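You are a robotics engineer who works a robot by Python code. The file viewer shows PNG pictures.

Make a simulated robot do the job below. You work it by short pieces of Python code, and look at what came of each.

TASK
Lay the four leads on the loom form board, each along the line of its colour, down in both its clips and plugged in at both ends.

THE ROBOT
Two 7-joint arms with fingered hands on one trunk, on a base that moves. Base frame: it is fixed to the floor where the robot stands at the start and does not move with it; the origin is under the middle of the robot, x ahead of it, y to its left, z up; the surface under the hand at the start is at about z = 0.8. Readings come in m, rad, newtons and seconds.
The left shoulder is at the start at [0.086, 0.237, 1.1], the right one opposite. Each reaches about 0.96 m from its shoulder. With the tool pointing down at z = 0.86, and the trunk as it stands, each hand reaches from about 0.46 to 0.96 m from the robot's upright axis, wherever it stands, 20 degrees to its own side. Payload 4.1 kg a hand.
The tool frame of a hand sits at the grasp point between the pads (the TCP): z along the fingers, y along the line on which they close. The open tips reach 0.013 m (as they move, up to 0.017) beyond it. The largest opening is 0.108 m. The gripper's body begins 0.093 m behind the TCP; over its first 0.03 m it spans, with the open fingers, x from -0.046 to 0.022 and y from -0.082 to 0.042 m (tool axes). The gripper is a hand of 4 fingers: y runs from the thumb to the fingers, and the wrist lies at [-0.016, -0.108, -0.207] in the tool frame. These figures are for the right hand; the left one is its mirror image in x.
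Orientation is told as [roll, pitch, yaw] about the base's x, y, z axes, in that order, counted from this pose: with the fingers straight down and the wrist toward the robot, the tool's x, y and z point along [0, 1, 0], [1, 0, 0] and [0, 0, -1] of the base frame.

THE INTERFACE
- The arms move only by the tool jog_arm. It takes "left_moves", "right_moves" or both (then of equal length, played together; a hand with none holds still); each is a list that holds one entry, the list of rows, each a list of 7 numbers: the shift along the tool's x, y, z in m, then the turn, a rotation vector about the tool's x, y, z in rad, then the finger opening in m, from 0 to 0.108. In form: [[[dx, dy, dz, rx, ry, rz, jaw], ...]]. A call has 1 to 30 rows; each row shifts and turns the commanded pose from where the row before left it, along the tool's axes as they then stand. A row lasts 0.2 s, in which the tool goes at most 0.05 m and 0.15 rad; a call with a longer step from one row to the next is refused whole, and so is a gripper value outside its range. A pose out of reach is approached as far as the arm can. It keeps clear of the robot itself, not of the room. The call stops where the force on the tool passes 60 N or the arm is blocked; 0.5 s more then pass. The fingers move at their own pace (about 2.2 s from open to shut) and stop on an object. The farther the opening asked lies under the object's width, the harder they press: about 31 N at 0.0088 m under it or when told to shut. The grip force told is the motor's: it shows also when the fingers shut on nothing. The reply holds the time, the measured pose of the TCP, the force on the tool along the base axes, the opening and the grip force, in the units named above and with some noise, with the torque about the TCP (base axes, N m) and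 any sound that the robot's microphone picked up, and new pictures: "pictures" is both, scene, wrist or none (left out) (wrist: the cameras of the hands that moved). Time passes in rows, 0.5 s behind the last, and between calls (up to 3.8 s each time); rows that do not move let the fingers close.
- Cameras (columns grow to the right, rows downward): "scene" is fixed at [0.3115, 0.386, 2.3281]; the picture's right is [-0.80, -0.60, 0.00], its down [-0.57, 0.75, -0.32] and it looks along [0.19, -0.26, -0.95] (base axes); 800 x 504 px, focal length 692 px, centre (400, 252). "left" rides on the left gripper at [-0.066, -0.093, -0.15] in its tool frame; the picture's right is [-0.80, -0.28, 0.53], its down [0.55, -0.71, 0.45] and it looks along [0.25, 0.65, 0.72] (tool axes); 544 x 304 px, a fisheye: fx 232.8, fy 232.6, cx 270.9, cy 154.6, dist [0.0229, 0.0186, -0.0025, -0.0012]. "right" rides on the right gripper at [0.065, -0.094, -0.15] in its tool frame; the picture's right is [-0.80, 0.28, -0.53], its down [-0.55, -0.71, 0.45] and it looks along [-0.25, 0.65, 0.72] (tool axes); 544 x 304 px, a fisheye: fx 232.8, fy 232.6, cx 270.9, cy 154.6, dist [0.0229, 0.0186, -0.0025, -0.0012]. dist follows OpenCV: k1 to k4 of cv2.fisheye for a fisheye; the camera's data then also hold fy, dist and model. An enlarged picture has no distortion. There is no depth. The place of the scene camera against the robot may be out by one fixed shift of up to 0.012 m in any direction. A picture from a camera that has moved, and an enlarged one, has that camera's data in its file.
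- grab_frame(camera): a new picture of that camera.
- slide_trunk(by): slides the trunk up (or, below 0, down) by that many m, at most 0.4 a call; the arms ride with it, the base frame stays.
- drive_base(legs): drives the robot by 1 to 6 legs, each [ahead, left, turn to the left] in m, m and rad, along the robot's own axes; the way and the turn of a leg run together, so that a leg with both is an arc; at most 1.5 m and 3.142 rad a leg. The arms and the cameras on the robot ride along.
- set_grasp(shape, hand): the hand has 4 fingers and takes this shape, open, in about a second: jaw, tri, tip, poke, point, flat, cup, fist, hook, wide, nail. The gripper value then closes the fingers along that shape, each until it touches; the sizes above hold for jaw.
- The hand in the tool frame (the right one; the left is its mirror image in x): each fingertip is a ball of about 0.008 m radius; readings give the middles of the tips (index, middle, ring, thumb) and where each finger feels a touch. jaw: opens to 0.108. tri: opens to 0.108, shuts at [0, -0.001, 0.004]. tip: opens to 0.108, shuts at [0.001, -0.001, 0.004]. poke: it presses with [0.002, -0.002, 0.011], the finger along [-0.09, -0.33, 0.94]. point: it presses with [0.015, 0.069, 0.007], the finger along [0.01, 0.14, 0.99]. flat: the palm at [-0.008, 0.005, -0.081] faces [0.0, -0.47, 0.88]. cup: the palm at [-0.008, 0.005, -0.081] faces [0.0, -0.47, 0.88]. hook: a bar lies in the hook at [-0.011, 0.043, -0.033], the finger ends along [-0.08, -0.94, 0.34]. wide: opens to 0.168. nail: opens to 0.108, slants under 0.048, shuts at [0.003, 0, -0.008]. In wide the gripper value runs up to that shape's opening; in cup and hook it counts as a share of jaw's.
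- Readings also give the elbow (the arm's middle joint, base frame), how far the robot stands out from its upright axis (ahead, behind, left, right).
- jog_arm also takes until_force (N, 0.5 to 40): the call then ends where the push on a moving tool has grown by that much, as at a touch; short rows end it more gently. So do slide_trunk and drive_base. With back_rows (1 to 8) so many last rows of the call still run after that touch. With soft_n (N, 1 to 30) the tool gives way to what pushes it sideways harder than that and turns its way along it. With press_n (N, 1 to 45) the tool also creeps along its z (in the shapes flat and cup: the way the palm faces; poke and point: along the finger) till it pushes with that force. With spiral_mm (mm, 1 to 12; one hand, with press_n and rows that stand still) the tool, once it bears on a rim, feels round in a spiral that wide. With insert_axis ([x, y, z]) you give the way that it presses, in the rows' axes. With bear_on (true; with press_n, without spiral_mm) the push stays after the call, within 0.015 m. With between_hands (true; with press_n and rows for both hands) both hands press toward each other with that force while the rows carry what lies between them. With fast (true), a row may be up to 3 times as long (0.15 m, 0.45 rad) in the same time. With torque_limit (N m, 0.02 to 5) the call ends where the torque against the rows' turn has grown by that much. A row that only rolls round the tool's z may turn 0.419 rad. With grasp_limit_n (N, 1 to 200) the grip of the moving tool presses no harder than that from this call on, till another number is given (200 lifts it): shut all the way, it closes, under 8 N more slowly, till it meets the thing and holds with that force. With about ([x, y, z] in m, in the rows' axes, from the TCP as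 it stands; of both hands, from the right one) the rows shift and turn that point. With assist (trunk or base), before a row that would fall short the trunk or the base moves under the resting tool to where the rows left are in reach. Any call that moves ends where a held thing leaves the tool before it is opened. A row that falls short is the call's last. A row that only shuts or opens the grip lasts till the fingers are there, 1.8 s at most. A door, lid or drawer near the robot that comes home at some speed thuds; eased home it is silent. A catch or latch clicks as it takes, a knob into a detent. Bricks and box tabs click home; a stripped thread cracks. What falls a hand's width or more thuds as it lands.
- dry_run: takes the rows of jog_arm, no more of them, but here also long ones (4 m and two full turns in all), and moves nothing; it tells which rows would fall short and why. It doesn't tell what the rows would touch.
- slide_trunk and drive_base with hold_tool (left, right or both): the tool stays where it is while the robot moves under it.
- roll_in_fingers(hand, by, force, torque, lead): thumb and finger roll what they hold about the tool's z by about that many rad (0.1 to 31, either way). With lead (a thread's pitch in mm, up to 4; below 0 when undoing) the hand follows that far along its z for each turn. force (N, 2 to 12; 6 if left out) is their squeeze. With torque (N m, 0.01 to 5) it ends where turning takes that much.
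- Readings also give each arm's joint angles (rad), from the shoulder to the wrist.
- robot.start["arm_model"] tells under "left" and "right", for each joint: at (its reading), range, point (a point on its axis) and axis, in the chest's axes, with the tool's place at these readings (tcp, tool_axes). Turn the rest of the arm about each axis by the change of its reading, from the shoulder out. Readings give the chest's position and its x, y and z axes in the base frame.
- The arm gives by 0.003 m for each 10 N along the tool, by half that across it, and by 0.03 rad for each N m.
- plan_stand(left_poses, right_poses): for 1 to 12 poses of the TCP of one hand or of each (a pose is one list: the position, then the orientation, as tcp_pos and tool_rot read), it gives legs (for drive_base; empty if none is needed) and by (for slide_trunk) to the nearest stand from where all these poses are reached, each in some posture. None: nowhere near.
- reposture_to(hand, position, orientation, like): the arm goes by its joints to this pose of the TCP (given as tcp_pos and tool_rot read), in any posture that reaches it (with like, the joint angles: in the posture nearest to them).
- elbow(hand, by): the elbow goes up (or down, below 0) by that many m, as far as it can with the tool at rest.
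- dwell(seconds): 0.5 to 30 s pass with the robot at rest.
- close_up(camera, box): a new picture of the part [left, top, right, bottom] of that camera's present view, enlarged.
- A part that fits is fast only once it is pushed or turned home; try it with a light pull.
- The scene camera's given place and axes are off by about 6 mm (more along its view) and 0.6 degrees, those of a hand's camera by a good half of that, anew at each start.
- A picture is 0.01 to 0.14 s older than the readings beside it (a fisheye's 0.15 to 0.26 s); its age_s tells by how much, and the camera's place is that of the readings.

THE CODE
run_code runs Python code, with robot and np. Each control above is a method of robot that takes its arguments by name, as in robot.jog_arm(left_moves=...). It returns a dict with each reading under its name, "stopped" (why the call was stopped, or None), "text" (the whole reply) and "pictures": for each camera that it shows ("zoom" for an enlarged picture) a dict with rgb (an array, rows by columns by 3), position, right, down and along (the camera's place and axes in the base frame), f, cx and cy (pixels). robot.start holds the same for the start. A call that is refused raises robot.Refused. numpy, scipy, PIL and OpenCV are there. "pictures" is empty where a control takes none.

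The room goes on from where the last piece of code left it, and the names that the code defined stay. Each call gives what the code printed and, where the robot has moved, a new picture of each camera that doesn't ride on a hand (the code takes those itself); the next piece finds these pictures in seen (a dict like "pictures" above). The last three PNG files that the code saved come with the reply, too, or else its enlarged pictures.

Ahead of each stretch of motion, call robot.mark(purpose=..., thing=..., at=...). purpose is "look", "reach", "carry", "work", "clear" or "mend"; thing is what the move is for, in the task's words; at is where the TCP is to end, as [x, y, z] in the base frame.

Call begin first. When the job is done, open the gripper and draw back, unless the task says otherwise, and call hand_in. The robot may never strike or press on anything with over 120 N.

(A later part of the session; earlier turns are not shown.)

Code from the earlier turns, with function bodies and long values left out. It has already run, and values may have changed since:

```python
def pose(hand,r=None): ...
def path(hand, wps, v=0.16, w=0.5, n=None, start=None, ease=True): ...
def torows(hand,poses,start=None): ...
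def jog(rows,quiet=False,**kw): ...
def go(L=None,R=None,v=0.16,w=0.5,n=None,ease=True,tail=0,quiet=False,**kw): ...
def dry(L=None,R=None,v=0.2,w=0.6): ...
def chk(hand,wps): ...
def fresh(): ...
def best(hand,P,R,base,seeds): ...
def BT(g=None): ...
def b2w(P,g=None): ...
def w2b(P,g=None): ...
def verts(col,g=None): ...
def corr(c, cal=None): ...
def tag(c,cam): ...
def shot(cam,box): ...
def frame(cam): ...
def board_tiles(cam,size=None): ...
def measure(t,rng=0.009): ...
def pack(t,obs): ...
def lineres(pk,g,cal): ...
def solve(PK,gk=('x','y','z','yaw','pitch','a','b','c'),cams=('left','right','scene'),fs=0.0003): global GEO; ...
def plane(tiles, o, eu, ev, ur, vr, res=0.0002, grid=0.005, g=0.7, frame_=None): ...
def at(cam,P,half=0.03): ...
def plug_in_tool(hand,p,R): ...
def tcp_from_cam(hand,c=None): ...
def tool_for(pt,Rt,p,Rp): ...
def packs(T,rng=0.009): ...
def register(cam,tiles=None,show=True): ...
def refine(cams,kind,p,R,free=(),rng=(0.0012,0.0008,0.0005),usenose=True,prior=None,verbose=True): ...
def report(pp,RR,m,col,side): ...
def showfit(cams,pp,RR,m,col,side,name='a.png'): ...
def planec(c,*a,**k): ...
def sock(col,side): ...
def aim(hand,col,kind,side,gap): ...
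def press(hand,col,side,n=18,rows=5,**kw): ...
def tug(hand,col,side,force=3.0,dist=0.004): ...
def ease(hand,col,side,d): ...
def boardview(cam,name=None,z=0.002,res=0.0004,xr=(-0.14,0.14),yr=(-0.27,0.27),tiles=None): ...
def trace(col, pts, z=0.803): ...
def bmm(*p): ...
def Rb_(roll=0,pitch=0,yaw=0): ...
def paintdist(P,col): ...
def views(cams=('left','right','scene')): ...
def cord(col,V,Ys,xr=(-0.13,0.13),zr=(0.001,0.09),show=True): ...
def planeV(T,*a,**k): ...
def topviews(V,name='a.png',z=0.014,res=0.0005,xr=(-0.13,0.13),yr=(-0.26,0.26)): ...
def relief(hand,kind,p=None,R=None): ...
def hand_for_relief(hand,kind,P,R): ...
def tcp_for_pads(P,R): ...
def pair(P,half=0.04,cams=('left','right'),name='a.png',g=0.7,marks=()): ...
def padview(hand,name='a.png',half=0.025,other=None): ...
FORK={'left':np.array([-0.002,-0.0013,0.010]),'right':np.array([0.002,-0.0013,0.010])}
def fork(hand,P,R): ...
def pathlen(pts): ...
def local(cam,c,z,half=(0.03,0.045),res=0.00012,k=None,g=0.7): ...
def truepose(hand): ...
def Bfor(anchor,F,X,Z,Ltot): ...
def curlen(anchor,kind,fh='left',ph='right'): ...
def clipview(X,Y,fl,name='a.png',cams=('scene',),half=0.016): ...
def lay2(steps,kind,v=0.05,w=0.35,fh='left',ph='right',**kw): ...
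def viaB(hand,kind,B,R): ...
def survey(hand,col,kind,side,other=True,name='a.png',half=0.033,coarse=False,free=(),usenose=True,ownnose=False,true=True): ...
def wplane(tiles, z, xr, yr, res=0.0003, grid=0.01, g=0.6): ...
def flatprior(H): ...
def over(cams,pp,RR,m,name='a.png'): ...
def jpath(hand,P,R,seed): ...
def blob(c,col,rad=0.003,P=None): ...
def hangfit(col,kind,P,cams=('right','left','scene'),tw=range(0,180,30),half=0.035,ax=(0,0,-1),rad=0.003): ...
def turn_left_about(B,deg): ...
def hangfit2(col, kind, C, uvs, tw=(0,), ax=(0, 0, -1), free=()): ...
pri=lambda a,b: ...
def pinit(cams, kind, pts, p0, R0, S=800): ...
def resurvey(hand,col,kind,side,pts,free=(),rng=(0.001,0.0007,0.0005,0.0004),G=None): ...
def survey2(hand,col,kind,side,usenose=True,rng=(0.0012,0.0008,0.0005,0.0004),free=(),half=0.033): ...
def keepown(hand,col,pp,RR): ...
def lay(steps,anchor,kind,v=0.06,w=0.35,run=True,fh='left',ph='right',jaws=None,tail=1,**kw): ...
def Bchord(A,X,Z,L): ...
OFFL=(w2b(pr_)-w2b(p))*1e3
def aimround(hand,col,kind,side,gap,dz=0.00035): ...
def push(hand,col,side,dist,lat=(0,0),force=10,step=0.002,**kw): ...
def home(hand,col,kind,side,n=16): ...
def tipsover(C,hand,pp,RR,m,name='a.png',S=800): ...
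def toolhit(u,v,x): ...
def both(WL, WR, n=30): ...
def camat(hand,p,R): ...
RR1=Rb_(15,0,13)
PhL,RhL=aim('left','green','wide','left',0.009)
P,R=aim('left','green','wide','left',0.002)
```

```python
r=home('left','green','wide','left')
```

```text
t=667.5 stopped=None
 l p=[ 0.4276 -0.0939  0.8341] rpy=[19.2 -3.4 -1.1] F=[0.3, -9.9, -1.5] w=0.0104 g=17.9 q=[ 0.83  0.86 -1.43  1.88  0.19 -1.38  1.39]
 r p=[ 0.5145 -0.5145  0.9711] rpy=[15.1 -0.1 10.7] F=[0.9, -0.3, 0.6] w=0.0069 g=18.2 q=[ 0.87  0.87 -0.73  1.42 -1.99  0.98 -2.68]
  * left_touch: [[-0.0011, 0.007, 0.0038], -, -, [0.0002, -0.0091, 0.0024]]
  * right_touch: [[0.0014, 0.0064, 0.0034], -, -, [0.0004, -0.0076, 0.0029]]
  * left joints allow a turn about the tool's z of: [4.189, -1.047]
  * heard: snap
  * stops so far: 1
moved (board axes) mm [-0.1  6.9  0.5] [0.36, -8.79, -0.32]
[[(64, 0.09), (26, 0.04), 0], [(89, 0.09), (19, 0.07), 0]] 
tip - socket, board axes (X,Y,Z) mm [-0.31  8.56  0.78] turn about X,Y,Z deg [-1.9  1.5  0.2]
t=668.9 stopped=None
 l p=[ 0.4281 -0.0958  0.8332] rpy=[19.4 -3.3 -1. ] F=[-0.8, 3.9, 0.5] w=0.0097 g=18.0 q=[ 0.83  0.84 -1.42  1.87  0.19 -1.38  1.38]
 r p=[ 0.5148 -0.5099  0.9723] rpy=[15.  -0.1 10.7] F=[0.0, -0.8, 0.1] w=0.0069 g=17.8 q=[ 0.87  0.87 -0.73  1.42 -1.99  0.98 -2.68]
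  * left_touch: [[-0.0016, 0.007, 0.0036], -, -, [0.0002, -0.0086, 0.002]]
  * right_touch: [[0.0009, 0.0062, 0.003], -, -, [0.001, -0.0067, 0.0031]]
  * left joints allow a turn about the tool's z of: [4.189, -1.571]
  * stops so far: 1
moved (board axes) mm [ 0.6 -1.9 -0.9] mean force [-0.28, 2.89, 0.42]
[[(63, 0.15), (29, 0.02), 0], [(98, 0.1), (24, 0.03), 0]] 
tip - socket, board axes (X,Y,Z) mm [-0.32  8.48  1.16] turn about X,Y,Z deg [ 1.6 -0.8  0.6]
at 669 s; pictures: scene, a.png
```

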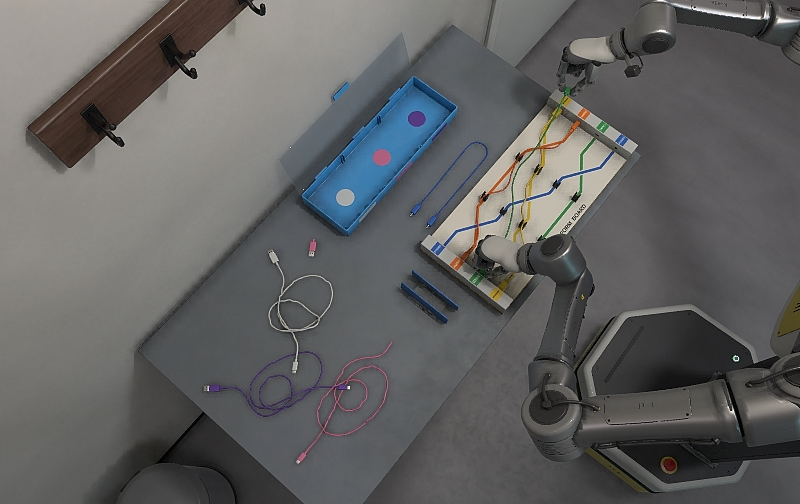

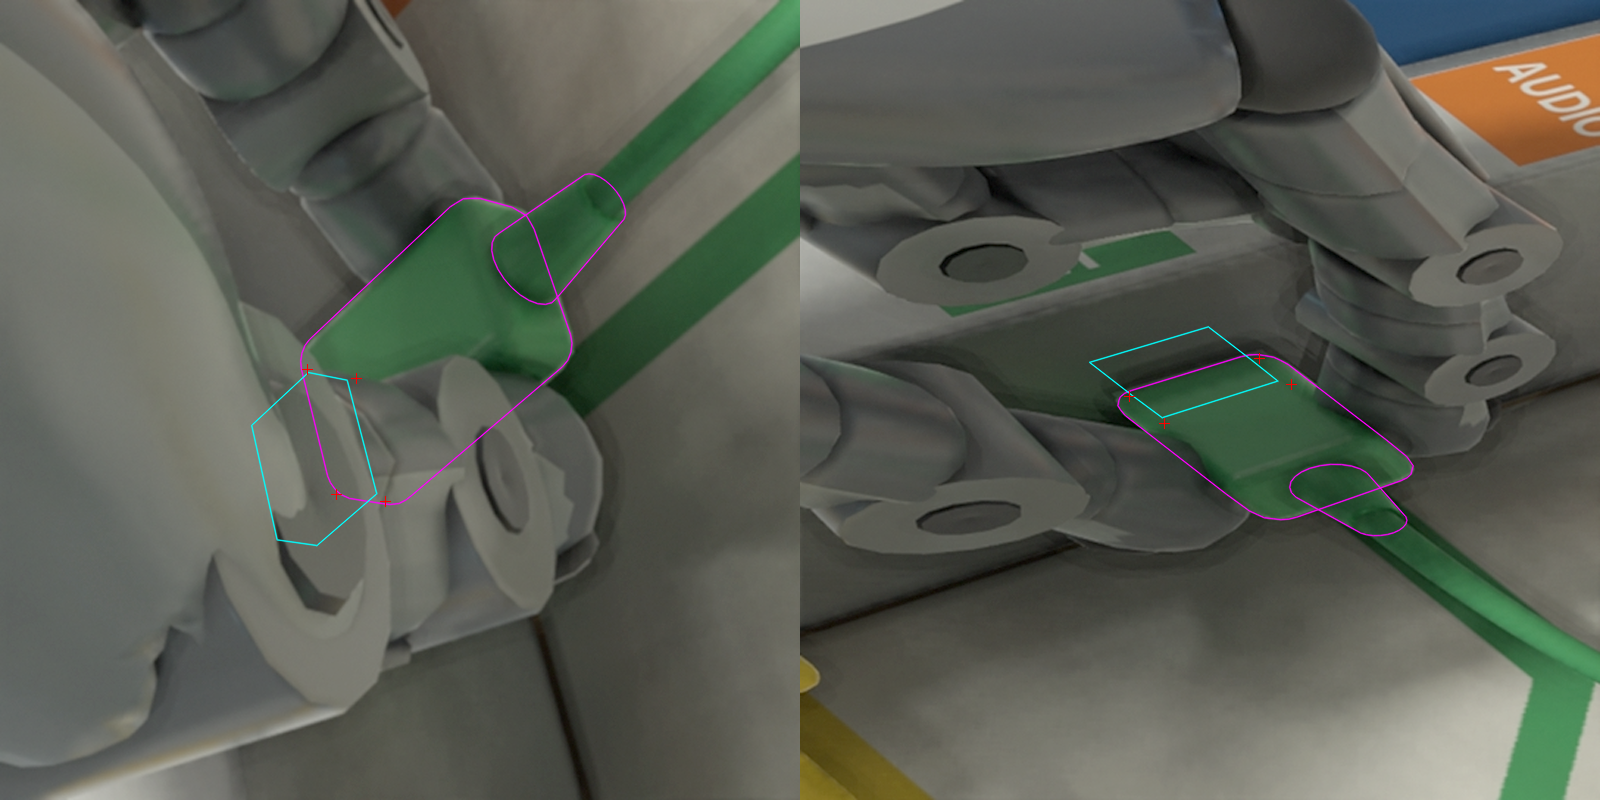

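```python
V=views(); topviews(V,'a.png',z=0.012)
A=(-27.6,197.5,17.4)
print('B now',(w2b(relief('right','small'))*1e3).round(1), 'chord',np.linalg.norm(w2b(relief('right','small'))*1e3-A))
Ws=[(Bchord(A,40,160,436),(5,0,12)),(Bchord(A,-50,135,437),(-8,0,6)),(Bchord(A,-150,115,438),(-16,0,-6))]
for yw in(-10,-4,4):
    Ws[-1]=(Ws[-1][0],(-16,0,yw))
    WR=[viaB('right','small',B,Rb_(*rb)) for B,rb in Ws]; chk('right',WR); dry(R=WR)
    chk('right',WR+[viaB('right','small',(-83,-228,50),Rb_(-18,0,3))])
print(FORK,OFFL)
```

```text
B now [  70.  -174.1  170.6] chord 413.64502426231746
right min elbow z 1.130 max err 0.0001 min margin 0.09 q [ 0.81  0.88 -0.95  2.23 -2.64  1.92 -1.85]
every row is in reach
right fingertips at the last pose, as now bent (base frame): [[0.295, -0.546, 0.923], [0.284, -0.535, 0.99], [0.28, -0.549, 1.003], [0.272, -0.542, 0.924]]
right min elbow z 1.131 max err 0.0002 min margin 0.10 q [ 0.79  0.92 -1.04  1.99 -2.72  1.51 -2.09]
right min elbow z 1.137 max err 0.0001 min margin 0.17 q [ 0.81  0.92 -0.96  2.25 -2.64  1.84 -1.92]
every row is in reach
right fingertips at the last pose, as now bent (base frame): [[0.297, -0.545, 0.923], [0.285, -0.535, 0.99], [0.282, -0.55, 1.003], [0.274, -0.543, 0.924]]
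right min elbow z 1.129 max err 0.0002 min margin 0.14 q [ 0.78  0.91 -1.03  1.99 -2.72  1.51 -2.1 ]
right min elbow z 1.146 max err 0.0001 min margin 0.23 q [ 0.8   0.97 -0.96  2.26 -2.63  1.71 -2.03]
every row is in reach
right fingertips at the last pose, as now bent (base frame): [[0.3, -0.544, 0.923], [0.287, -0.535, 0.99], [0.286, -0.55, 1.003], [0.277, -0.545, 0.924]]
right min elbow z 1.126 max err 0.0002 min margin 0.14 q [ 0.78  0.91 -1.02  1.99 -2.72  1.52 -2.11]
{'left': array([-0.0015, -0.001 ,  0.0115]), 'right': array([ 0.002 , -0.0013,  0.01  ])} [ 0.80105316 -0.0856352   0.55596126]
at 669 s; pictures: scene, a.png
```

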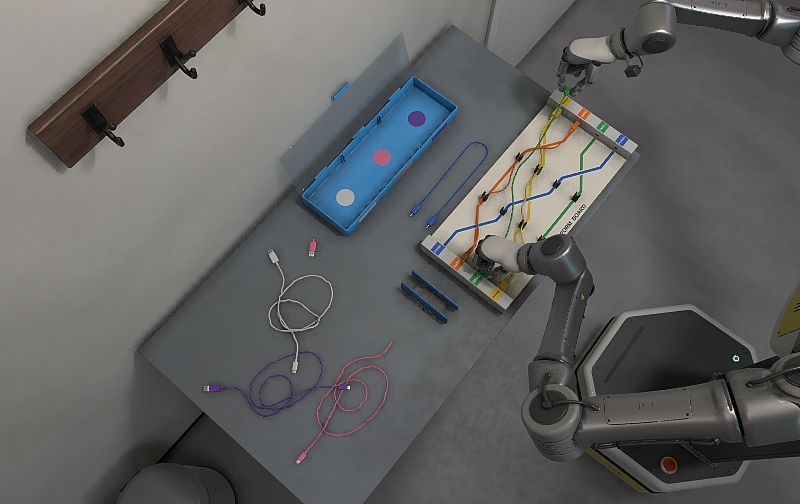

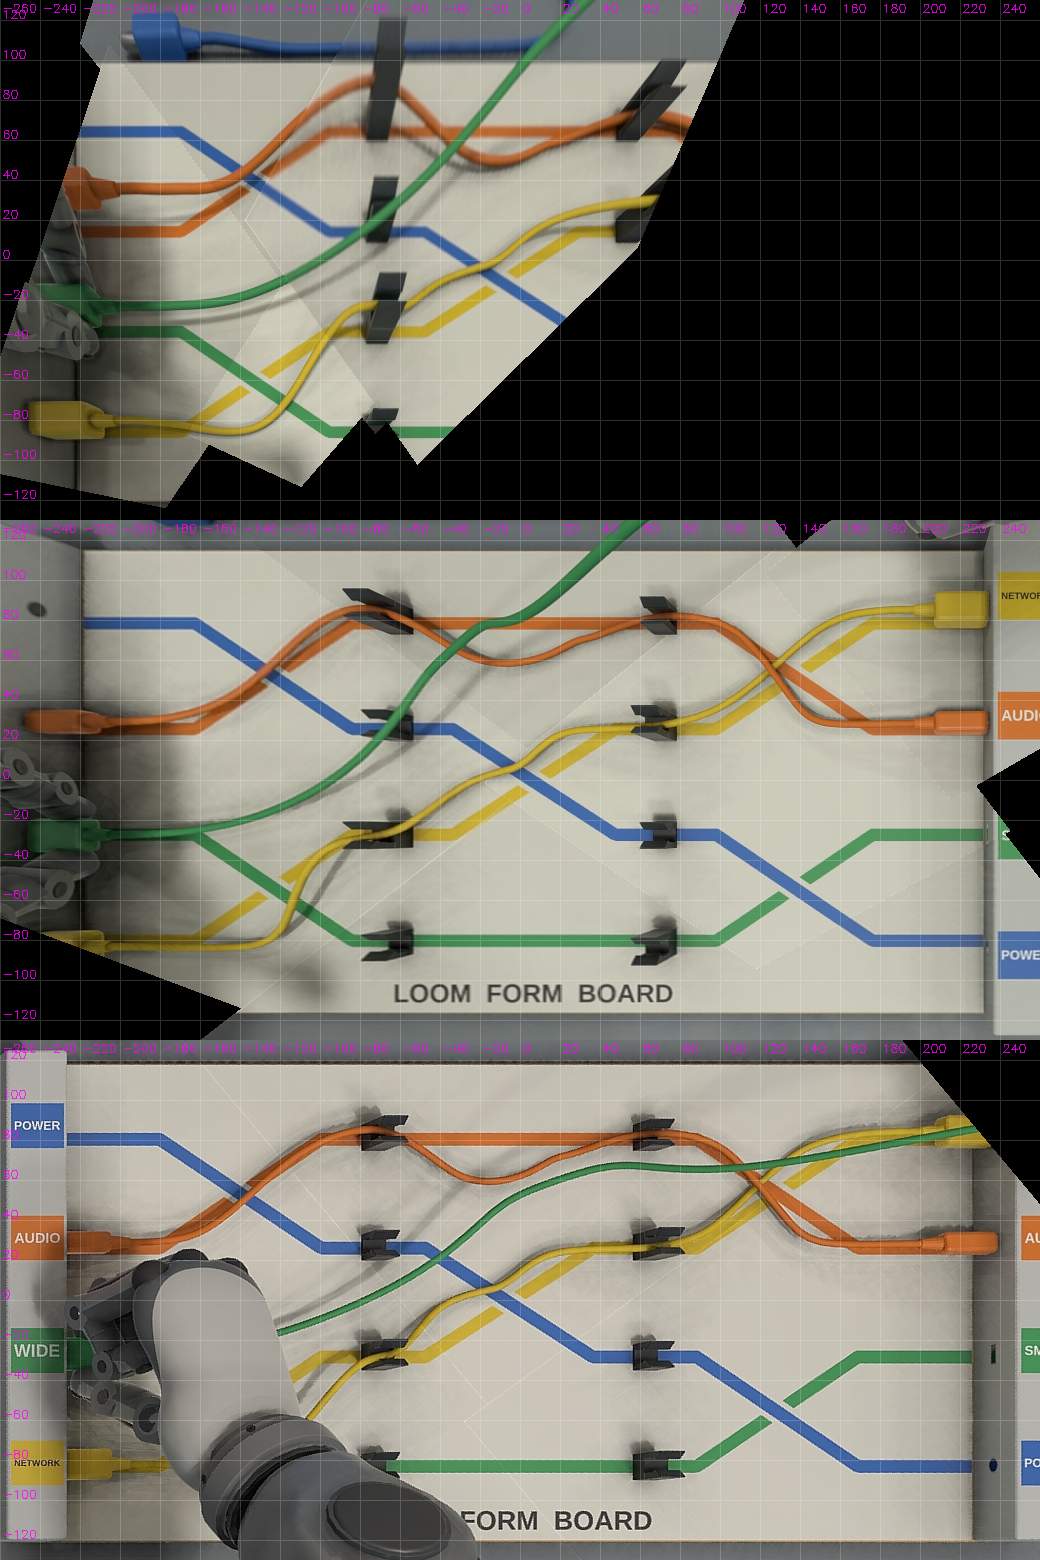

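```python
robot.mark(purpose='clear',thing='green lead, wide plug',at=[float(x) for x in bmm(-30,185,70)])
p,R=pose('left'); up_=BT()[1]@np.array([0,-0.25,1.0])
rows={'left':[[0,0,0,0,0,0,0.029]]*2+torows('left',path('left',[(p+up_*0.004,R,0.029),(p+up_*0.055,Rb_(12,0,-3),0.029)],v=0.08))}
for q in rows['left']: q[6]=0.029
r=jog(rows,grasp_limit_n=2.5)
robot.mark(purpose='carry',thing='green lead, cord to its first clip',at=[float(x) for x in bmm(-60,92,70)])
steps=[((-35,160,85),(5,0,-6),Bchord(A,40,155,436),(5,0,12)),((-48,120,82),(-3,0,-10),Bchord(A,-55,135,437),(-8,0,8)),((-58,92,66),(-8,0,-13),Bchord(A,-148,115,438),(-16,0,2))]
r=lay(steps,[A],'small',v=0.11,w=0.4,jaws=[0.015,0.0,0.0],tail=2)
V=views(); topviews(V,'a.png',z=0.035,xr=(-0.17,0.05)); cord('green',V,[130,110,92,68,40,0],xr=(-0.16,0.05))
```

```text
t=671.8 stopped=None
 l p=[ 0.4267 -0.1116  0.8891] rpy=[12.2  0.3 -5.4] F=[0.2, 1.1, 0.3] w=0.0308 g=0.0 q=[ 0.89  0.94 -1.34  2.    0.39 -1.31  1.3 ]
 r p=[ 0.5149 -0.5104  0.9723] rpy=[15.  -0.1 10.7] F=[0.2, 0.7, -0.5] w=0.0069 g=17.8 q=[ 0.88  0.87 -0.73  1.42 -1.99  0.98 -2.68]
  * right_touch: [[0.0006, 0.0059, 0.0041], -, -, [0.0013, -0.0069, 0.0041]]
  * left joints allow a turn about the tool's z of: [4.014, -1.745]
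  * stops so far: 1
left elbow 1.13 margin 0.45 err 0.0002
right elbow 1.14 margin 0.23 err 0.0001
length [453, 454, 459, 463, 458, 455, 452, 451, 449, 447, 445, 443, 441, 441]
chord [414, 418, 429, 436, 436, 436, 436, 437, 437, 438, 438, 438, 438, 438]
t=676.0 stopped=None
 l p=[ 0.3941 -0.2174  0.8884] rpy=[ -8.3  -0.3 -15.2] F=[0.4, 0.4, 0.2] w=0.0000 g=3.0 q=[ 0.82  0.89 -1.26  2.05  0.44 -1.03  1.32]
 r p=[ 0.2906 -0.5439  0.9278] rpy=[-16.3   0.2  -0.4] F=[0.3, -0.8, 0.2] w=0.0069 g=18.2 q=[ 0.79  0.95 -0.95  2.27 -2.64  1.75 -2.01]
  * right_touch: [[0.001, 0.0056, 0.0045], -, -, [-0.0003, -0.0071, 0.0035]]
  * left joints allow a turn about the tool's z of: [0.873, -1.92]
  * right joints allow a turn about the tool's z of: [0.349, -0.873]
  * stops so far: 1
Y 130 score 2.0 [(-38.9, 17.7, 88.0)]
Y 110 score 2.0 [(-45.3, 21.2, 50.0)]
Y 92 score 1.0 []
Y 68 score 2.0 [(-55.8, 25.7, 76.0)]
Y 40 score 2.0 [(-64.6, 34.8, 86.0)]
Y 0 score 3.0 [(-69.6, 41.2, 45.0)]
at 677 s; pictures: scene, a.png
```

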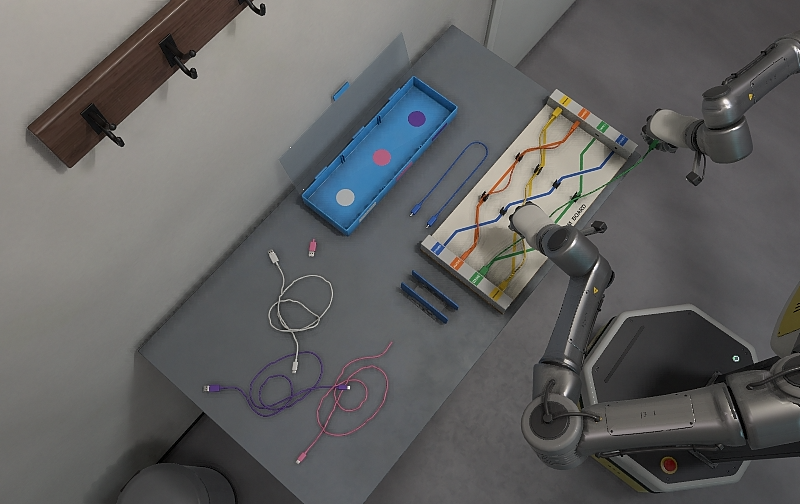

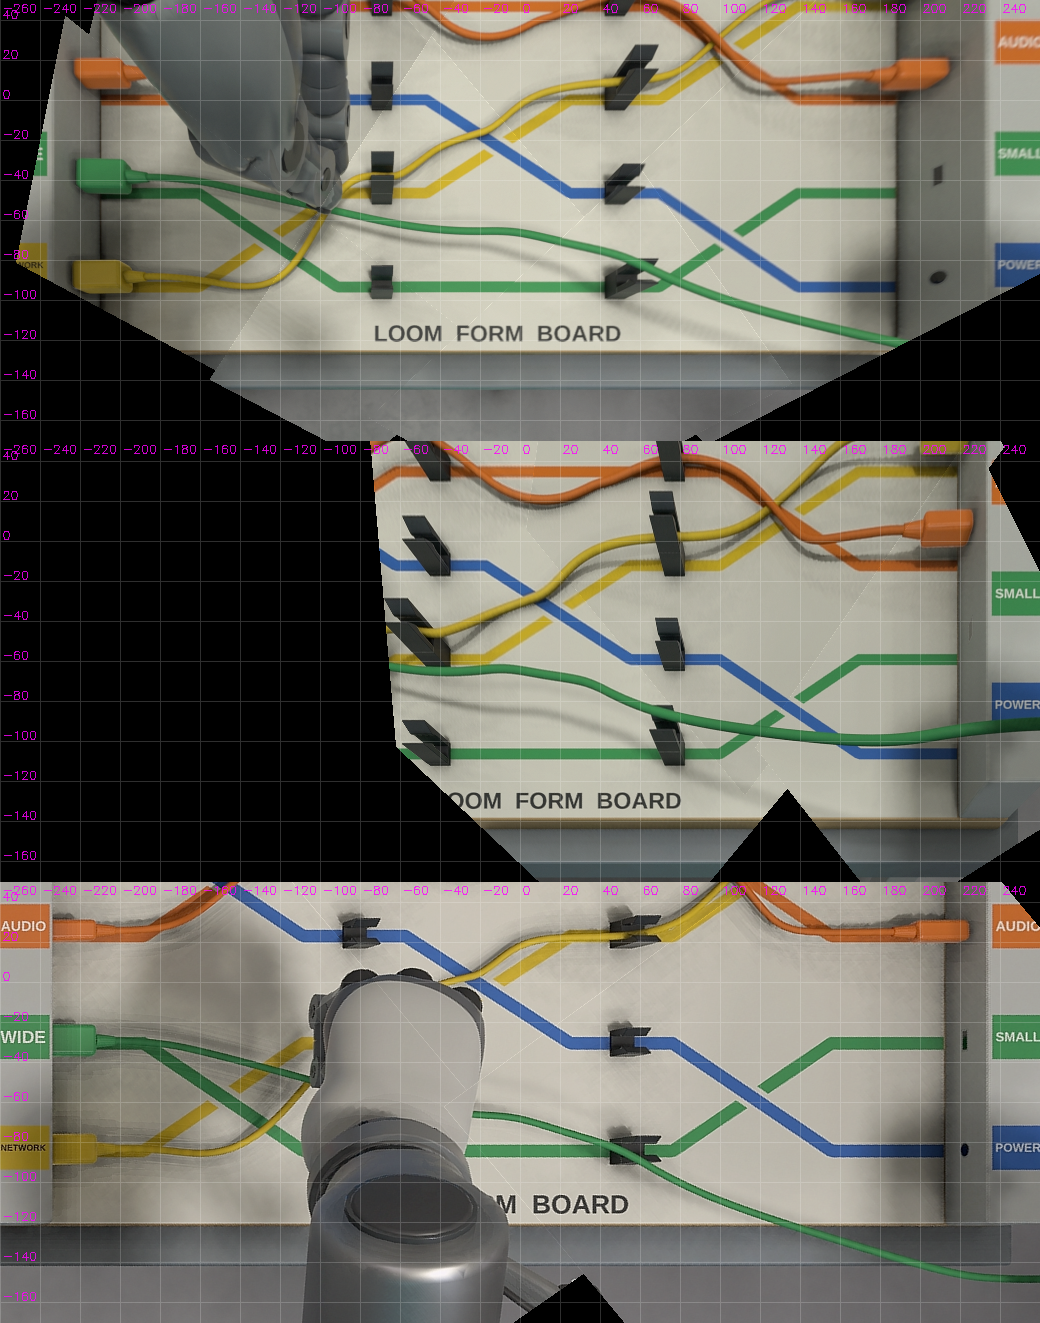

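```python
pt,Rt=truepose('right'); print('right true-read',((pt-pose('right')[0])*1e3).round(1), 'chord',np.linalg.norm(w2b(relief('right','small',pt,Rt))*1e3-A).round(1))
pt,Rt=truepose('left'); print('left true-read',((pt-pose('left')[0])*1e3).round(1))
steps=[((-55,92,47),(-8,0,-13),Bchord(A,-155,125,443),(-17,0,2))]
r=lay(steps,[A],'small',v=0.03,tail=3); print(r.get('right_mean force'))
V=views(('left','scene')); cord('green',V,[130,110,100,80,68,40,0],xr=(-0.16,0.05))
pt,Rt=truepose('left'); F=w2b(pt+Rt@FORK['left'])*1e3; print('fork',F.round(1))
pair(bmm(*F),0.04,('left','scene'),'a.png',marks=[bmm(*F)])
```

```text
right true-read [-1.1 -0.5 -0.4] chord 440.4
left true-read [ 0.2  0.7 -1.1]
left elbow 1.12 margin 0.48 err 0.0000
right elbow 1.14 margin 0.22 err 0.0000
length [443, 442, 442, 442, 443, 443]
chord [440, 440, 441, 442, 443, 443]
t=679.0 stopped=None
 l p=[ 0.3978 -0.2175  0.8693] rpy=[ -8.1   0.2 -15.2] F=[0.1, 0.7, -0.4] w=0.0000 g=2.5 q=[ 0.8   0.87 -1.28  2.    0.43 -1.01  1.3 ]
 r p=[ 0.2856 -0.5423  0.9368] rpy=[-16.6  -0.1  -0.3] F=[0.4, -0.1, -0.4] w=0.0069 g=18.1 q=[ 0.86  0.97 -1.    2.29 -2.6   1.77 -1.95]
  * right_touch: [[0.0009, 0.0061, 0.0035], -, -, [0.0005, -0.007, 0.0031]]
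  * left joints allow a turn about the tool's z of: [0.873, -1.92]
  * right joints allow a turn about the tool's z of: [5.061, -0.873]
  * stops so far: 1
[-0.02, 0.37, -0.4]
Y 130 score 2.0 [(-44.2, 19.7, 77.0)]
Y 110 score 2.0 [(-50.8, 22.4, 53.0)]
Y 100 score 1.0 []
Y 80 score 1.0 []
Y 68 score 1.0 []
Y 40 score 1.4 [(-86.5, 70.8, 82.0)]
Y 0 score 2.0 [(-79.2, 48.9, 66.0)]
fork [-54.5  91.9  45.2]
at 685 s; pictures: scene, a.png
```

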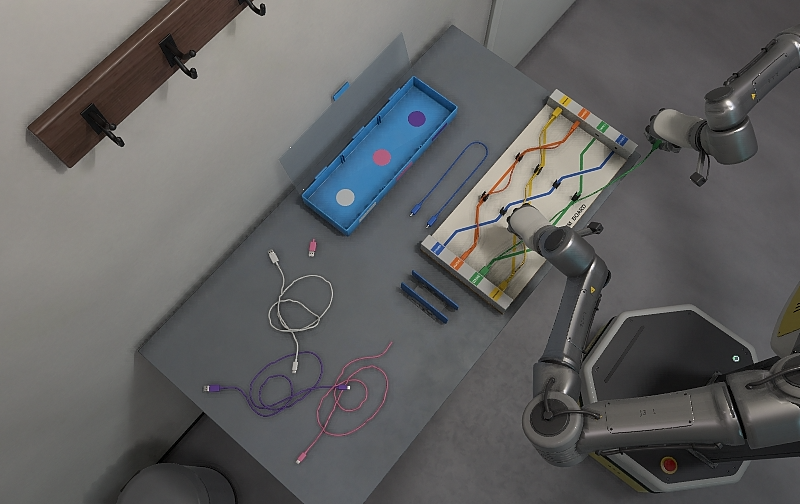

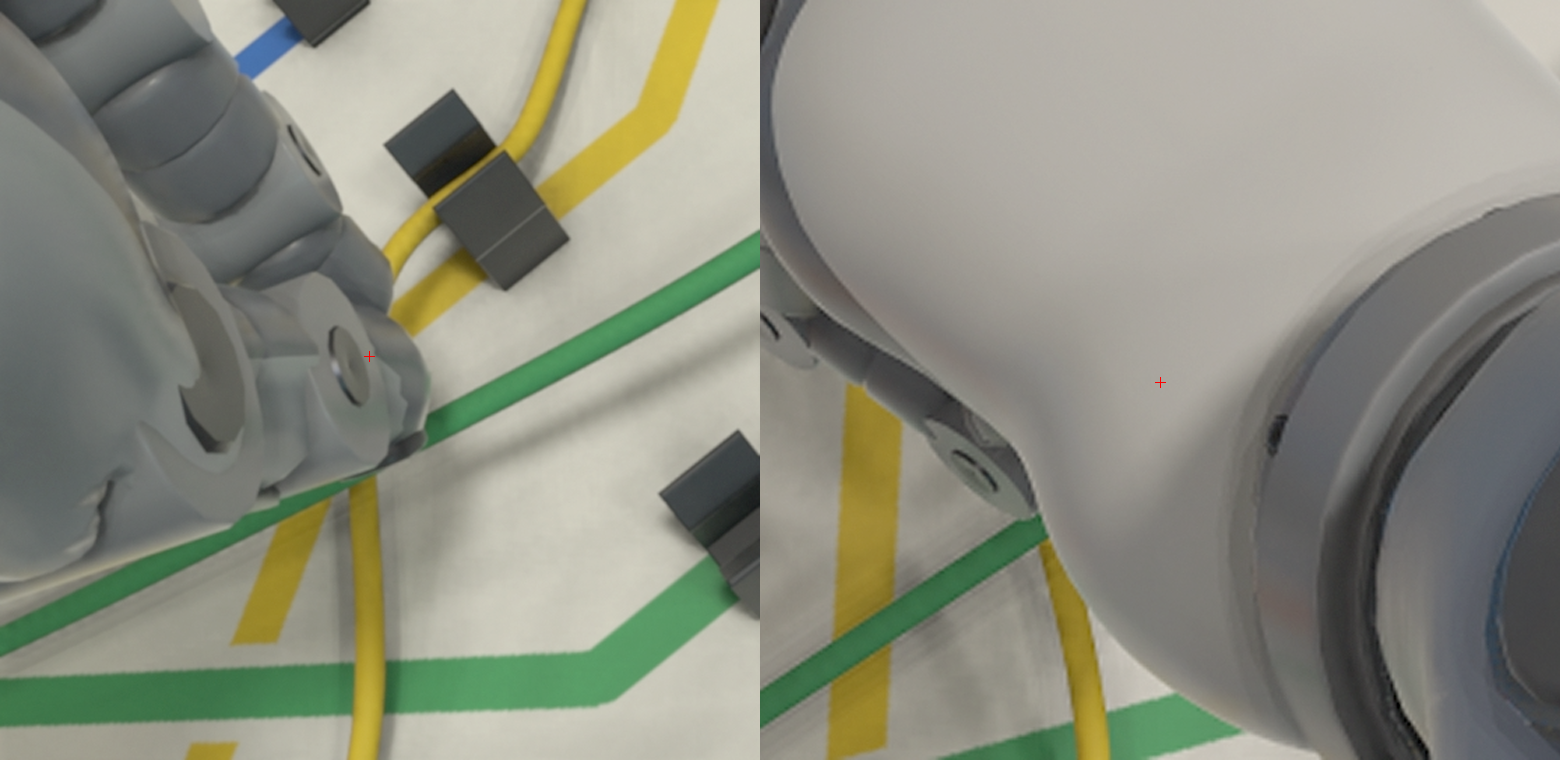

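```python
OL=np.array([-0.2,-0.3,1.0])
def st(F,rf,X,Z,L,rb,anchor=None): return (tuple(np.array(F)+OL),rf,Bfor(anchor or [A],F,X,Z,L),rb)
robot.mark(purpose='work',thing='green lead, into its first clip',at=[float(x) for x in bmm(-81,92,15)])
steps=[st((-57,92,33),(-8,2,-13),-155,128,444,(-17,0,2)),st((-57.5,92,25),(-8,4,-13),-155,140,444.5,(-18,0,2)),st((-68,92,22.5),(-8,6,-13),-135,155,445,(-20,0,2)),st((-80.5,92,18),(-8,6,-13),-98,160,445,(-20,0,3))]
print([np.round(s[2]) for s in steps])
r=lay(steps,[A],'small',v=0.04,tail=3); print(r.get('right_mean force'),r.get('left_mean force'))
pt,Rt=truepose('left'); F=w2b(pt+Rt@FORK['left'])*1e3; print('fork',F.round(1))
V=views(('left','scene','right')); cord('green',V,[130,110,75,68,62,40,0,-30,-68],xr=(-0.14,0.0),zr=(0.001,0.11))
pair(bmm(-82,80,15),0.04,('left','scene'),'a.png',marks=[bmm(*F)])
```

```text
[array([-155., -212.,  128.]), array([-155., -207.,  140.]), array([-135., -205.,  155.]), array([ -98., -202.,  160.])]
left elbow 1.11 margin 0.53 err 0.0001
right elbow 1.16 margin 0.17 err 0.0002
length [442, 442, 443, 444, 444, 445, 445, 445, 444, 444, 444, 444, 445, 445]
chord [442, 442, 443, 443, 441, 441, 441, 439, 438, 436, 434, 432, 431, 430]
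t=689.0 stopped=None
 l p=[ 0.3717 -0.2173  0.8418] rpy=[ -7.9   6.  -15.2] F=[0.2, 0.2, -0.2] w=0.0000 g=2.4 q=[ 0.79  0.85 -1.3   2.    0.5  -1.04  1.29]
 r p=[ 0.3427 -0.5344  0.9755] rpy=[-20.1   0.2   0.7] F=[-0.3, 0.7, 0.1] w=0.0069 g=17.9 q=[ 1.12  0.96 -1.15  2.13 -2.46  1.7  -1.96]
  * right_touch: [[0.0005, 0.0062, 0.0039], -, -, [-0.0001, -0.0067, 0.0034]]
  * left joints allow a turn about the tool's z of: [0.698, -1.92]
  * right joints allow a turn about the tool's z of: [5.061, -0.873]
  * stops so far: 1
[-0.04, 0.04, -0.18] [0.21, 0.08, 0.34]
fork [-81.   91.8  18.2]
Y 130 score 1.4 [(-57.2, 14.0, 77.0)]
Y 110 score 1.0 []
Y 75 score 2.0 [(-80.9, 16.2, 236.0)]
Y 68 score 2.0 [(-83.0, 22.0, 336.0)]
Y 62 score 2.0 [(-86.0, 29.1, 299.0)]
Y 40 score 2.4 [(-86.0, 37.8, 34.0)]
Y 0 score 3.0 [(-81.2, 50.0, 7.0)]
Y -30 score 3.0 []
Y -68 score 3.0 [(-92.4, 87.1, 38.0)]
at 689 s; pictures: scene, a.png
```

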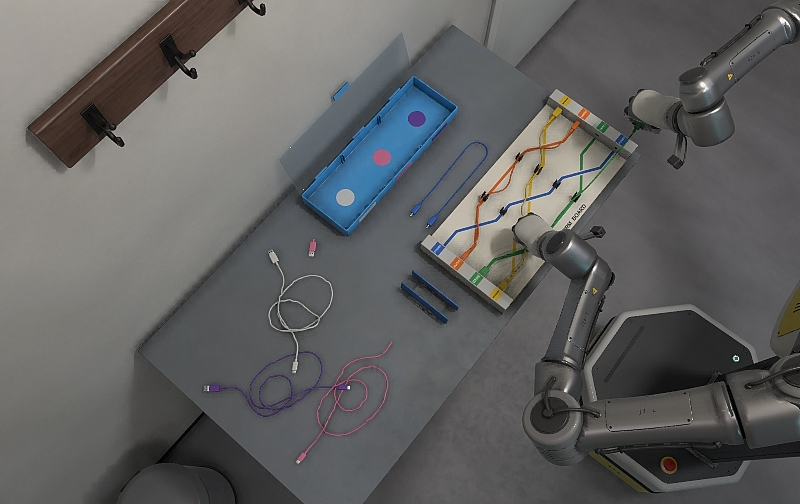

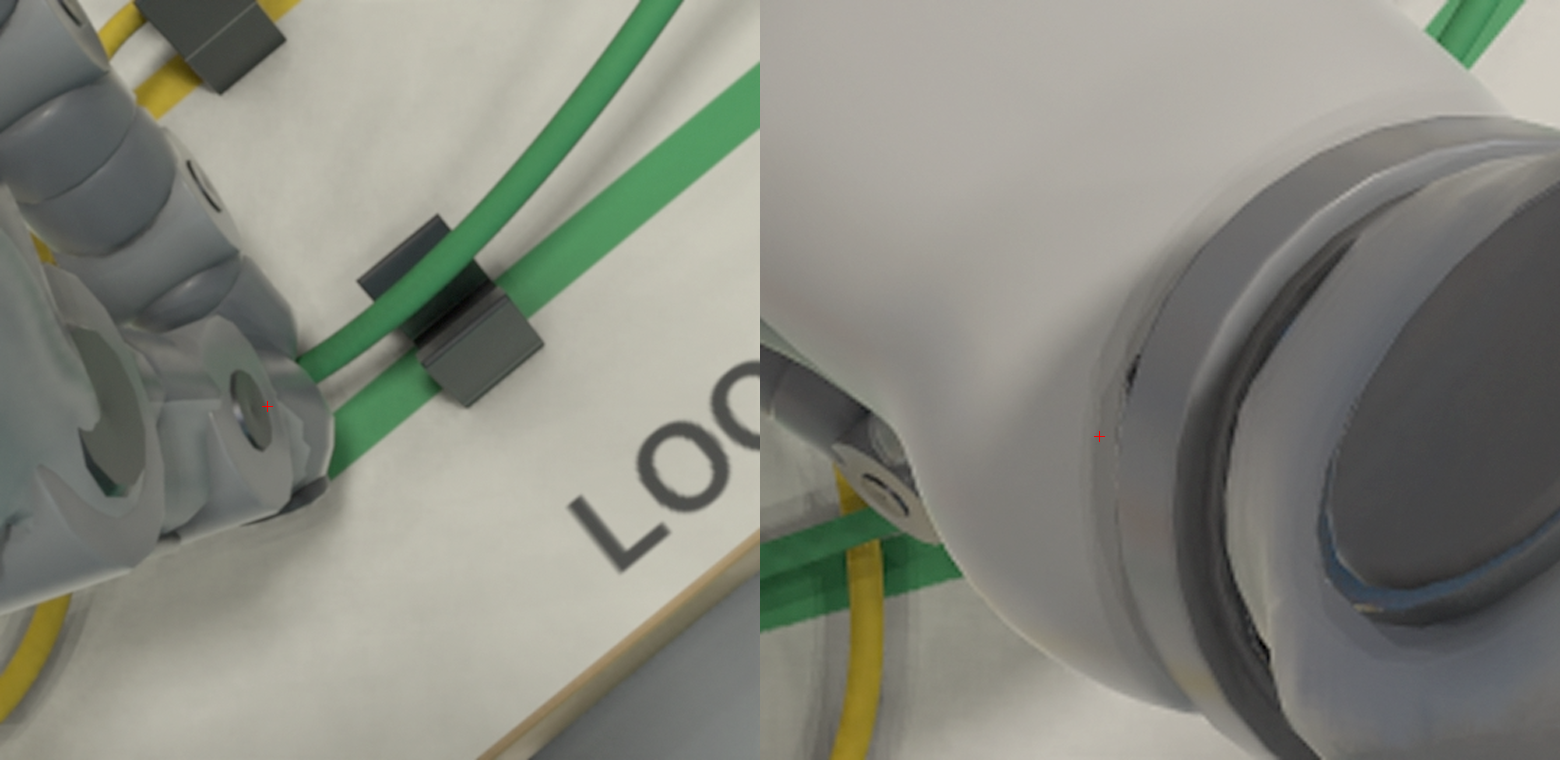

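```python
OL=np.array([0.2,0.1,0.3])
steps=[st((-80.5,91,11),(-8,5,-13),-93,135,446,(-20,0,3)),st((-80.5,90,5),(-6,4,-13),-88,95,446,(-19,0,3)),st((-80.5,90,4.5),(-6,4,-13),-84,62,446,(-18,0,3))]
print([np.round(s[2]) for s in steps])
r=lay(steps,[A],'small',v=0.045,tail=3); print(r.get('right_mean force'),r.get('left_mean force'))
pt,Rt=truepose('left'); F=w2b(pt+Rt@FORK['left'])*1e3; print('fork',F.round(1))
V=views(('left','scene','right')); cord('green',V,[130,40,0,-30,-55,-68,-80],xr=(-0.14,0.0),zr=(0.001,0.11))
pair(bmm(-82,75,10),0.035,('left','right'),'a.png',marks=[bmm(*F)])
clipview(-82.8,-68.4,11.5,'b.png',('scene','right'),half=0.025)
```

```text
[array([ -93., -211.,  135.]), array([ -88., -223.,   95.]), array([ -84., -230.,   62.])]
left elbow 1.09 margin 0.52 err 0.0002
right elbow 1.18 margin 0.23 err 0.0001
length [446, 446, 446, 446, 446, 446, 446, 446, 446, 446, 446, 446, 446, 446]
chord [431, 431, 430, 430, 430, 430, 431, 431, 431, 432, 432, 433, 434, 434]
t=692.7 stopped=None
 l p=[ 0.3725 -0.2208  0.828 ] rpy=[ -6.3   4.  -15.4] F=[0.1, 0.7, 1.2] w=0.0000 g=2.6 q=[ 0.77  0.83 -1.33  1.98  0.41 -1.03  1.31]
 r p=[ 0.3557 -0.564   0.8733] rpy=[-18.3  -0.4   1.1] F=[-0.3, 0.6, 0.4] w=0.0069 g=18.1 q=[ 0.97  0.97 -1.25  2.   -2.65  1.47 -1.94]
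  * right_touch: [[0.0005, 0.0055, 0.0044], -, -, [-0.0004, -0.0076, 0.0029]]
  * left joints allow a turn about the tool's z of: [0.873, -1.92]
  * right joints allow a turn about the tool's z of: [5.934, -0.873]
  * stops so far: 1
[-0.21, 0.41, -0.19] [0.46, 0.3, 0.72]
fork [-80.1  90.1   4.3]
Y 130 score 1.0 []
Y 40 score 2.0 [(-79.4, 4.9, 46.0)]
Y 0 score 3.0 [(-77.9, 12.4, 33.0)]
Y -30 score 3.0 [(-78.1, 17.3, 28.0)]
Y -55 score 3.0 [(-78.7, 18.6, 15.0)]
Y -68 score 3.0 []
Y -80 score 2.4 [(-83.1, 25.8, 48.0)]
Traceback (most recent call last):
  File "code224", line 7, in <module>
    pair(bmm(-82,75,10),0.035,('left','right'),'a.png',marks=[bmm(*F)])
    ~~~~^^^^^^^^^^^^^^^^^^^^^^^^^^^^^^^^^^^^^^^^^^^^^^^^^^^^^^^^^^^^^^^
  File "code73", line 11, in pair
    z=at(c,P,half); s=760/z['rgb'].shape[0]; im=cv2.resize(gam(z['rgb'],g),None,fx=s,fy=s,interpolation=cv2.INTER_CUBIC)
  File "code59", line 23, in at
    return shot(cam,[max(0,uv[0]-s),max(0,uv[1]-s),min(W,uv[0]+s+1),min(H,uv[1]+s+1)])
  File "code58", line 22, in shot
    def shot(cam,box): return tag(robot.close_up(camera=cam,box=[int(b) for b in box])['pictures']['zoom'],cam)
                                  ~~~~~~~~~~~~~~^^^^^^^^^^^^^^^^^^^^^^^^^^^^^^^^^^^^^^
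Refused: -15 is not a number from 0 to 304
at 693 s; pictures: scene, 2355_zoom.png, 2356_zoom.png, 2358_zoom.png
```

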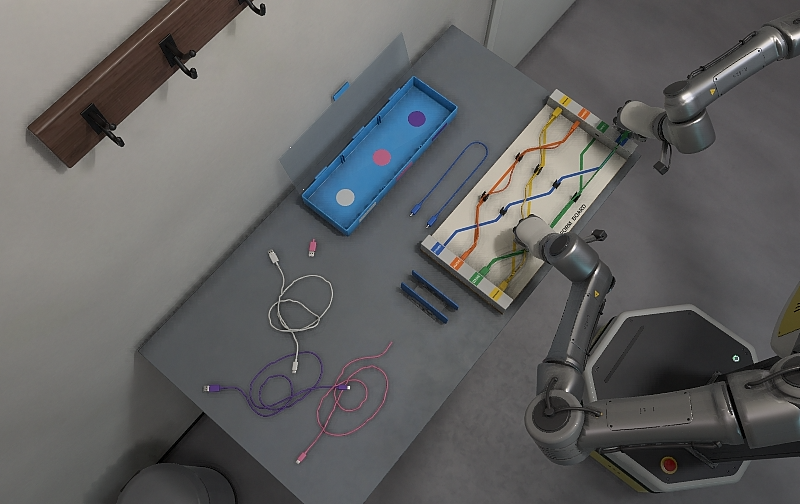

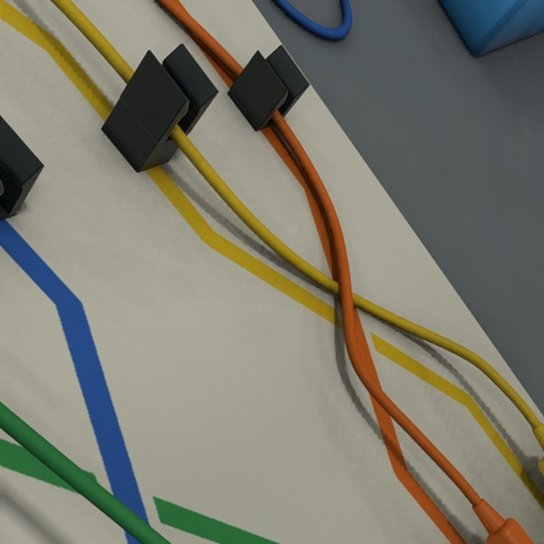

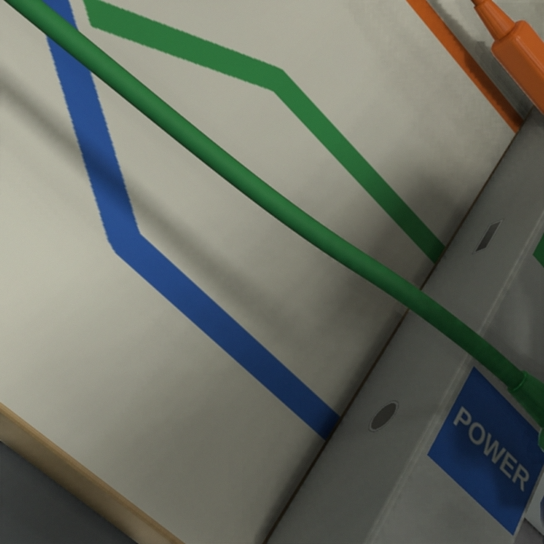

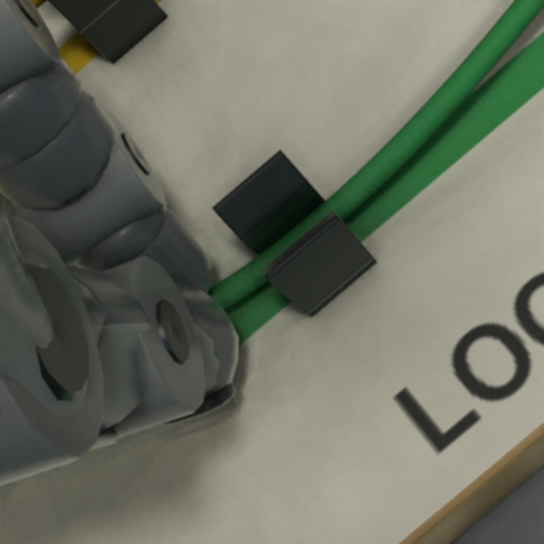

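```python
clipview(-82.8,-68.4,11.5,'b.png',('scene','left'),half=0.025)
cord('green',V,[-40,-50,-58,-62,-75,-80,-90,-110],xr=(-0.12,-0.04),zr=(0.001,0.06))
```

```text
Y -40 score 3.0 [(-78.3, 18.4, 32.0)]
Y -50 score 3.0 [(-78.8, 18.6, 20.0)]
Y -58 score 3.0 [(-79.0, 18.6, 14.0)]
Y -62 score 3.0 [(-79.1, 17.7, 9.0)]
Y -75 score 2.4 [(-84.0, 27.2, 87.0)]
Y -80 score 2.4 [(-83.0, 25.4, 50.0)]
Y -90 score 2.4 [(-84.3, 28.7, 35.0), (-78.2, 18.5, 11.0)]
Y -110 score 3.0 [(-84.3, 31.4, 41.0)]
at 693 s; pictures: b.png
```

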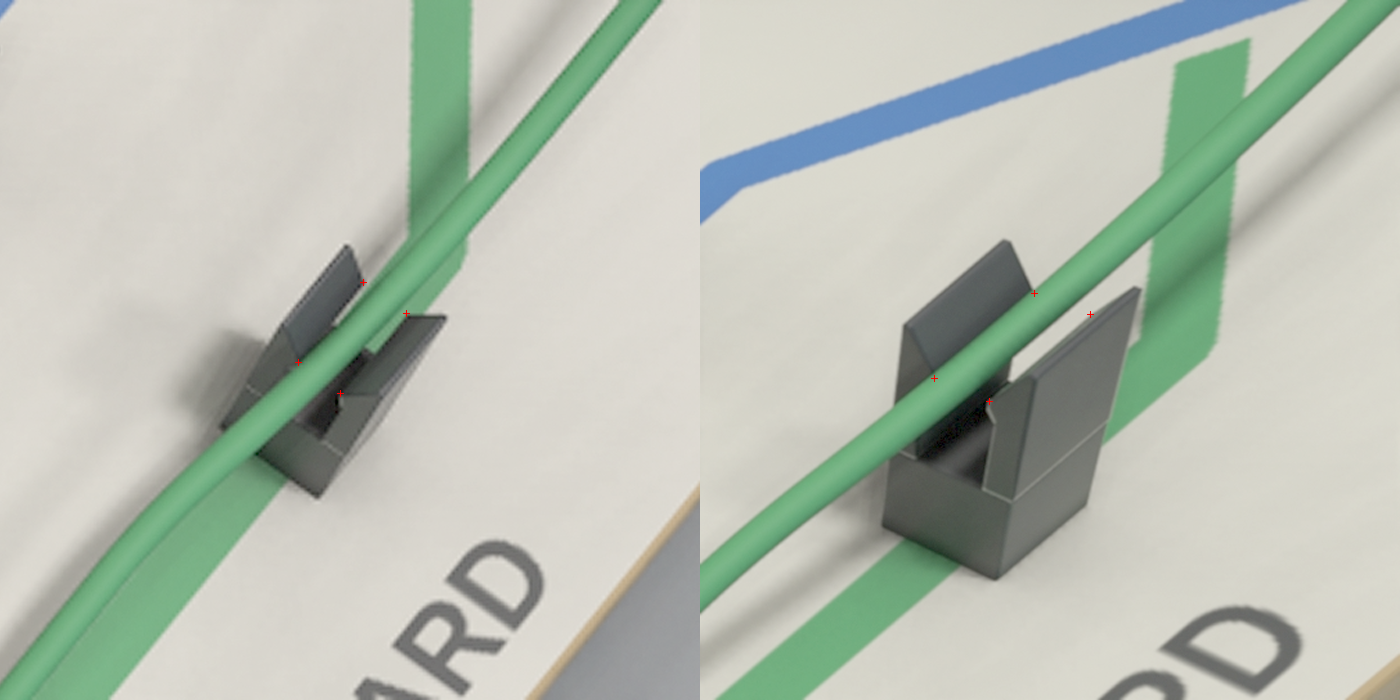

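```python
robot.mark(purpose='work',thing='green lead, into its second clip',at=[float(x) for x in bmm(-80,-42,12)])
Bq=(-84,-231.5,49)
steps=[((-80.3,90,5),(-6,4,-13),Bq,(-17,0,3)),((-80,88,30),(-9,3,-13),Bq,(-17,0,3)),((-79.5,55,38),(-13,2,-13),Bq,(-17,0,3)),((-79,-15,38),(-21,0,-10),Bq,(-17,0,3)),((-79.5,-42,27),(-22,0,-8),Bq,(-17,0,3))]
r=lay(steps,[A],'small',v=0.07,tail=2); print(r.get('right_mean force'))
pt,Rt=truepose('left'); F=w2b(pt+Rt@FORK['left'])*1e3; print('fork',F.round(1))
V=views(); cord('green',V,[130,110,90,80,55,40,0,-20,-55,-80,-100],xr=(-0.12,-0.02),zr=(0.001,0.06))
clipview(-82.8,-68.4,11.5,'b.png',('left',),half=0.035); clipview(-82.8,68.4,1.5,'c.png',('scene','left'),half=0.025)
```

```text
left elbow 1.04 margin 0.49 err 0.0001
right elbow 1.18 margin 0.21 err 0.0001
length [446, 445, 444, 442, 442, 440, 439, 438, 438, 437, 437, 436, 436, 436]
chord [435, 434, 434, 434, 434, 434, 434, 434, 434, 434, 434, 434, 434, 434]
t=696.4 stopped=None
 l p=[ 0.3676 -0.3478  0.8511] rpy=[-21.7   0.1 -10.5] F=[0.1, -0.5, 0.3] w=0.0000 g=2.6 q=[ 0.71  0.6  -1.24  1.92  0.28 -1.02  1.51]
 r p=[ 0.3552 -0.5633  0.8627] rpy=[-16.8   0.2   0.7] F=[-0.9, -0.4, -0.5] w=0.0069 g=17.6 q=[ 0.96  0.97 -1.25  1.99 -2.64  1.44 -1.93]
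  * right_touch: [[0.0015, 0.0067, 0.0047], -, -, [-0.0004, -0.0072, 0.0034]]
  * left joints allow a turn about the tool's z of: [5.411, -1.92]
  * right joints allow a turn about the tool's z of: [5.411, -0.873]
  * stops so far: 1
[0.31, 0.43, -0.17]
fork [-80.4 -42.4  25.6]
Y 130 score 1.0 []
Y 110 score 2.0 [(-66.3, 6.4, 57.0)]
Y 90 score 2.0 [(-77.5, 12.9, 147.0)]
Y 80 score 2.0 [(-78.1, 4.4, 17.0)]
Y 55 score 1.4 [(-83.4, 12.6, 42.0)]
Y 40 score 1.4 [(-83.0, 12.1, 56.0)]
Y 0 score 2.0 [(-75.4, 6.7, 33.0)]
Y -20 score 1.4 [(-97.0, 38.5, 7.0)]
Y -55 score 2.0 [(-84.6, 23.0, 184.0)]
Y -80 score 2.4 [(-86.1, 22.3, 5.0)]
Y -100 score 2.4 [(-85.7, 18.3, 39.0)]
at 707 s; pictures: scene, b.png, c.png
```

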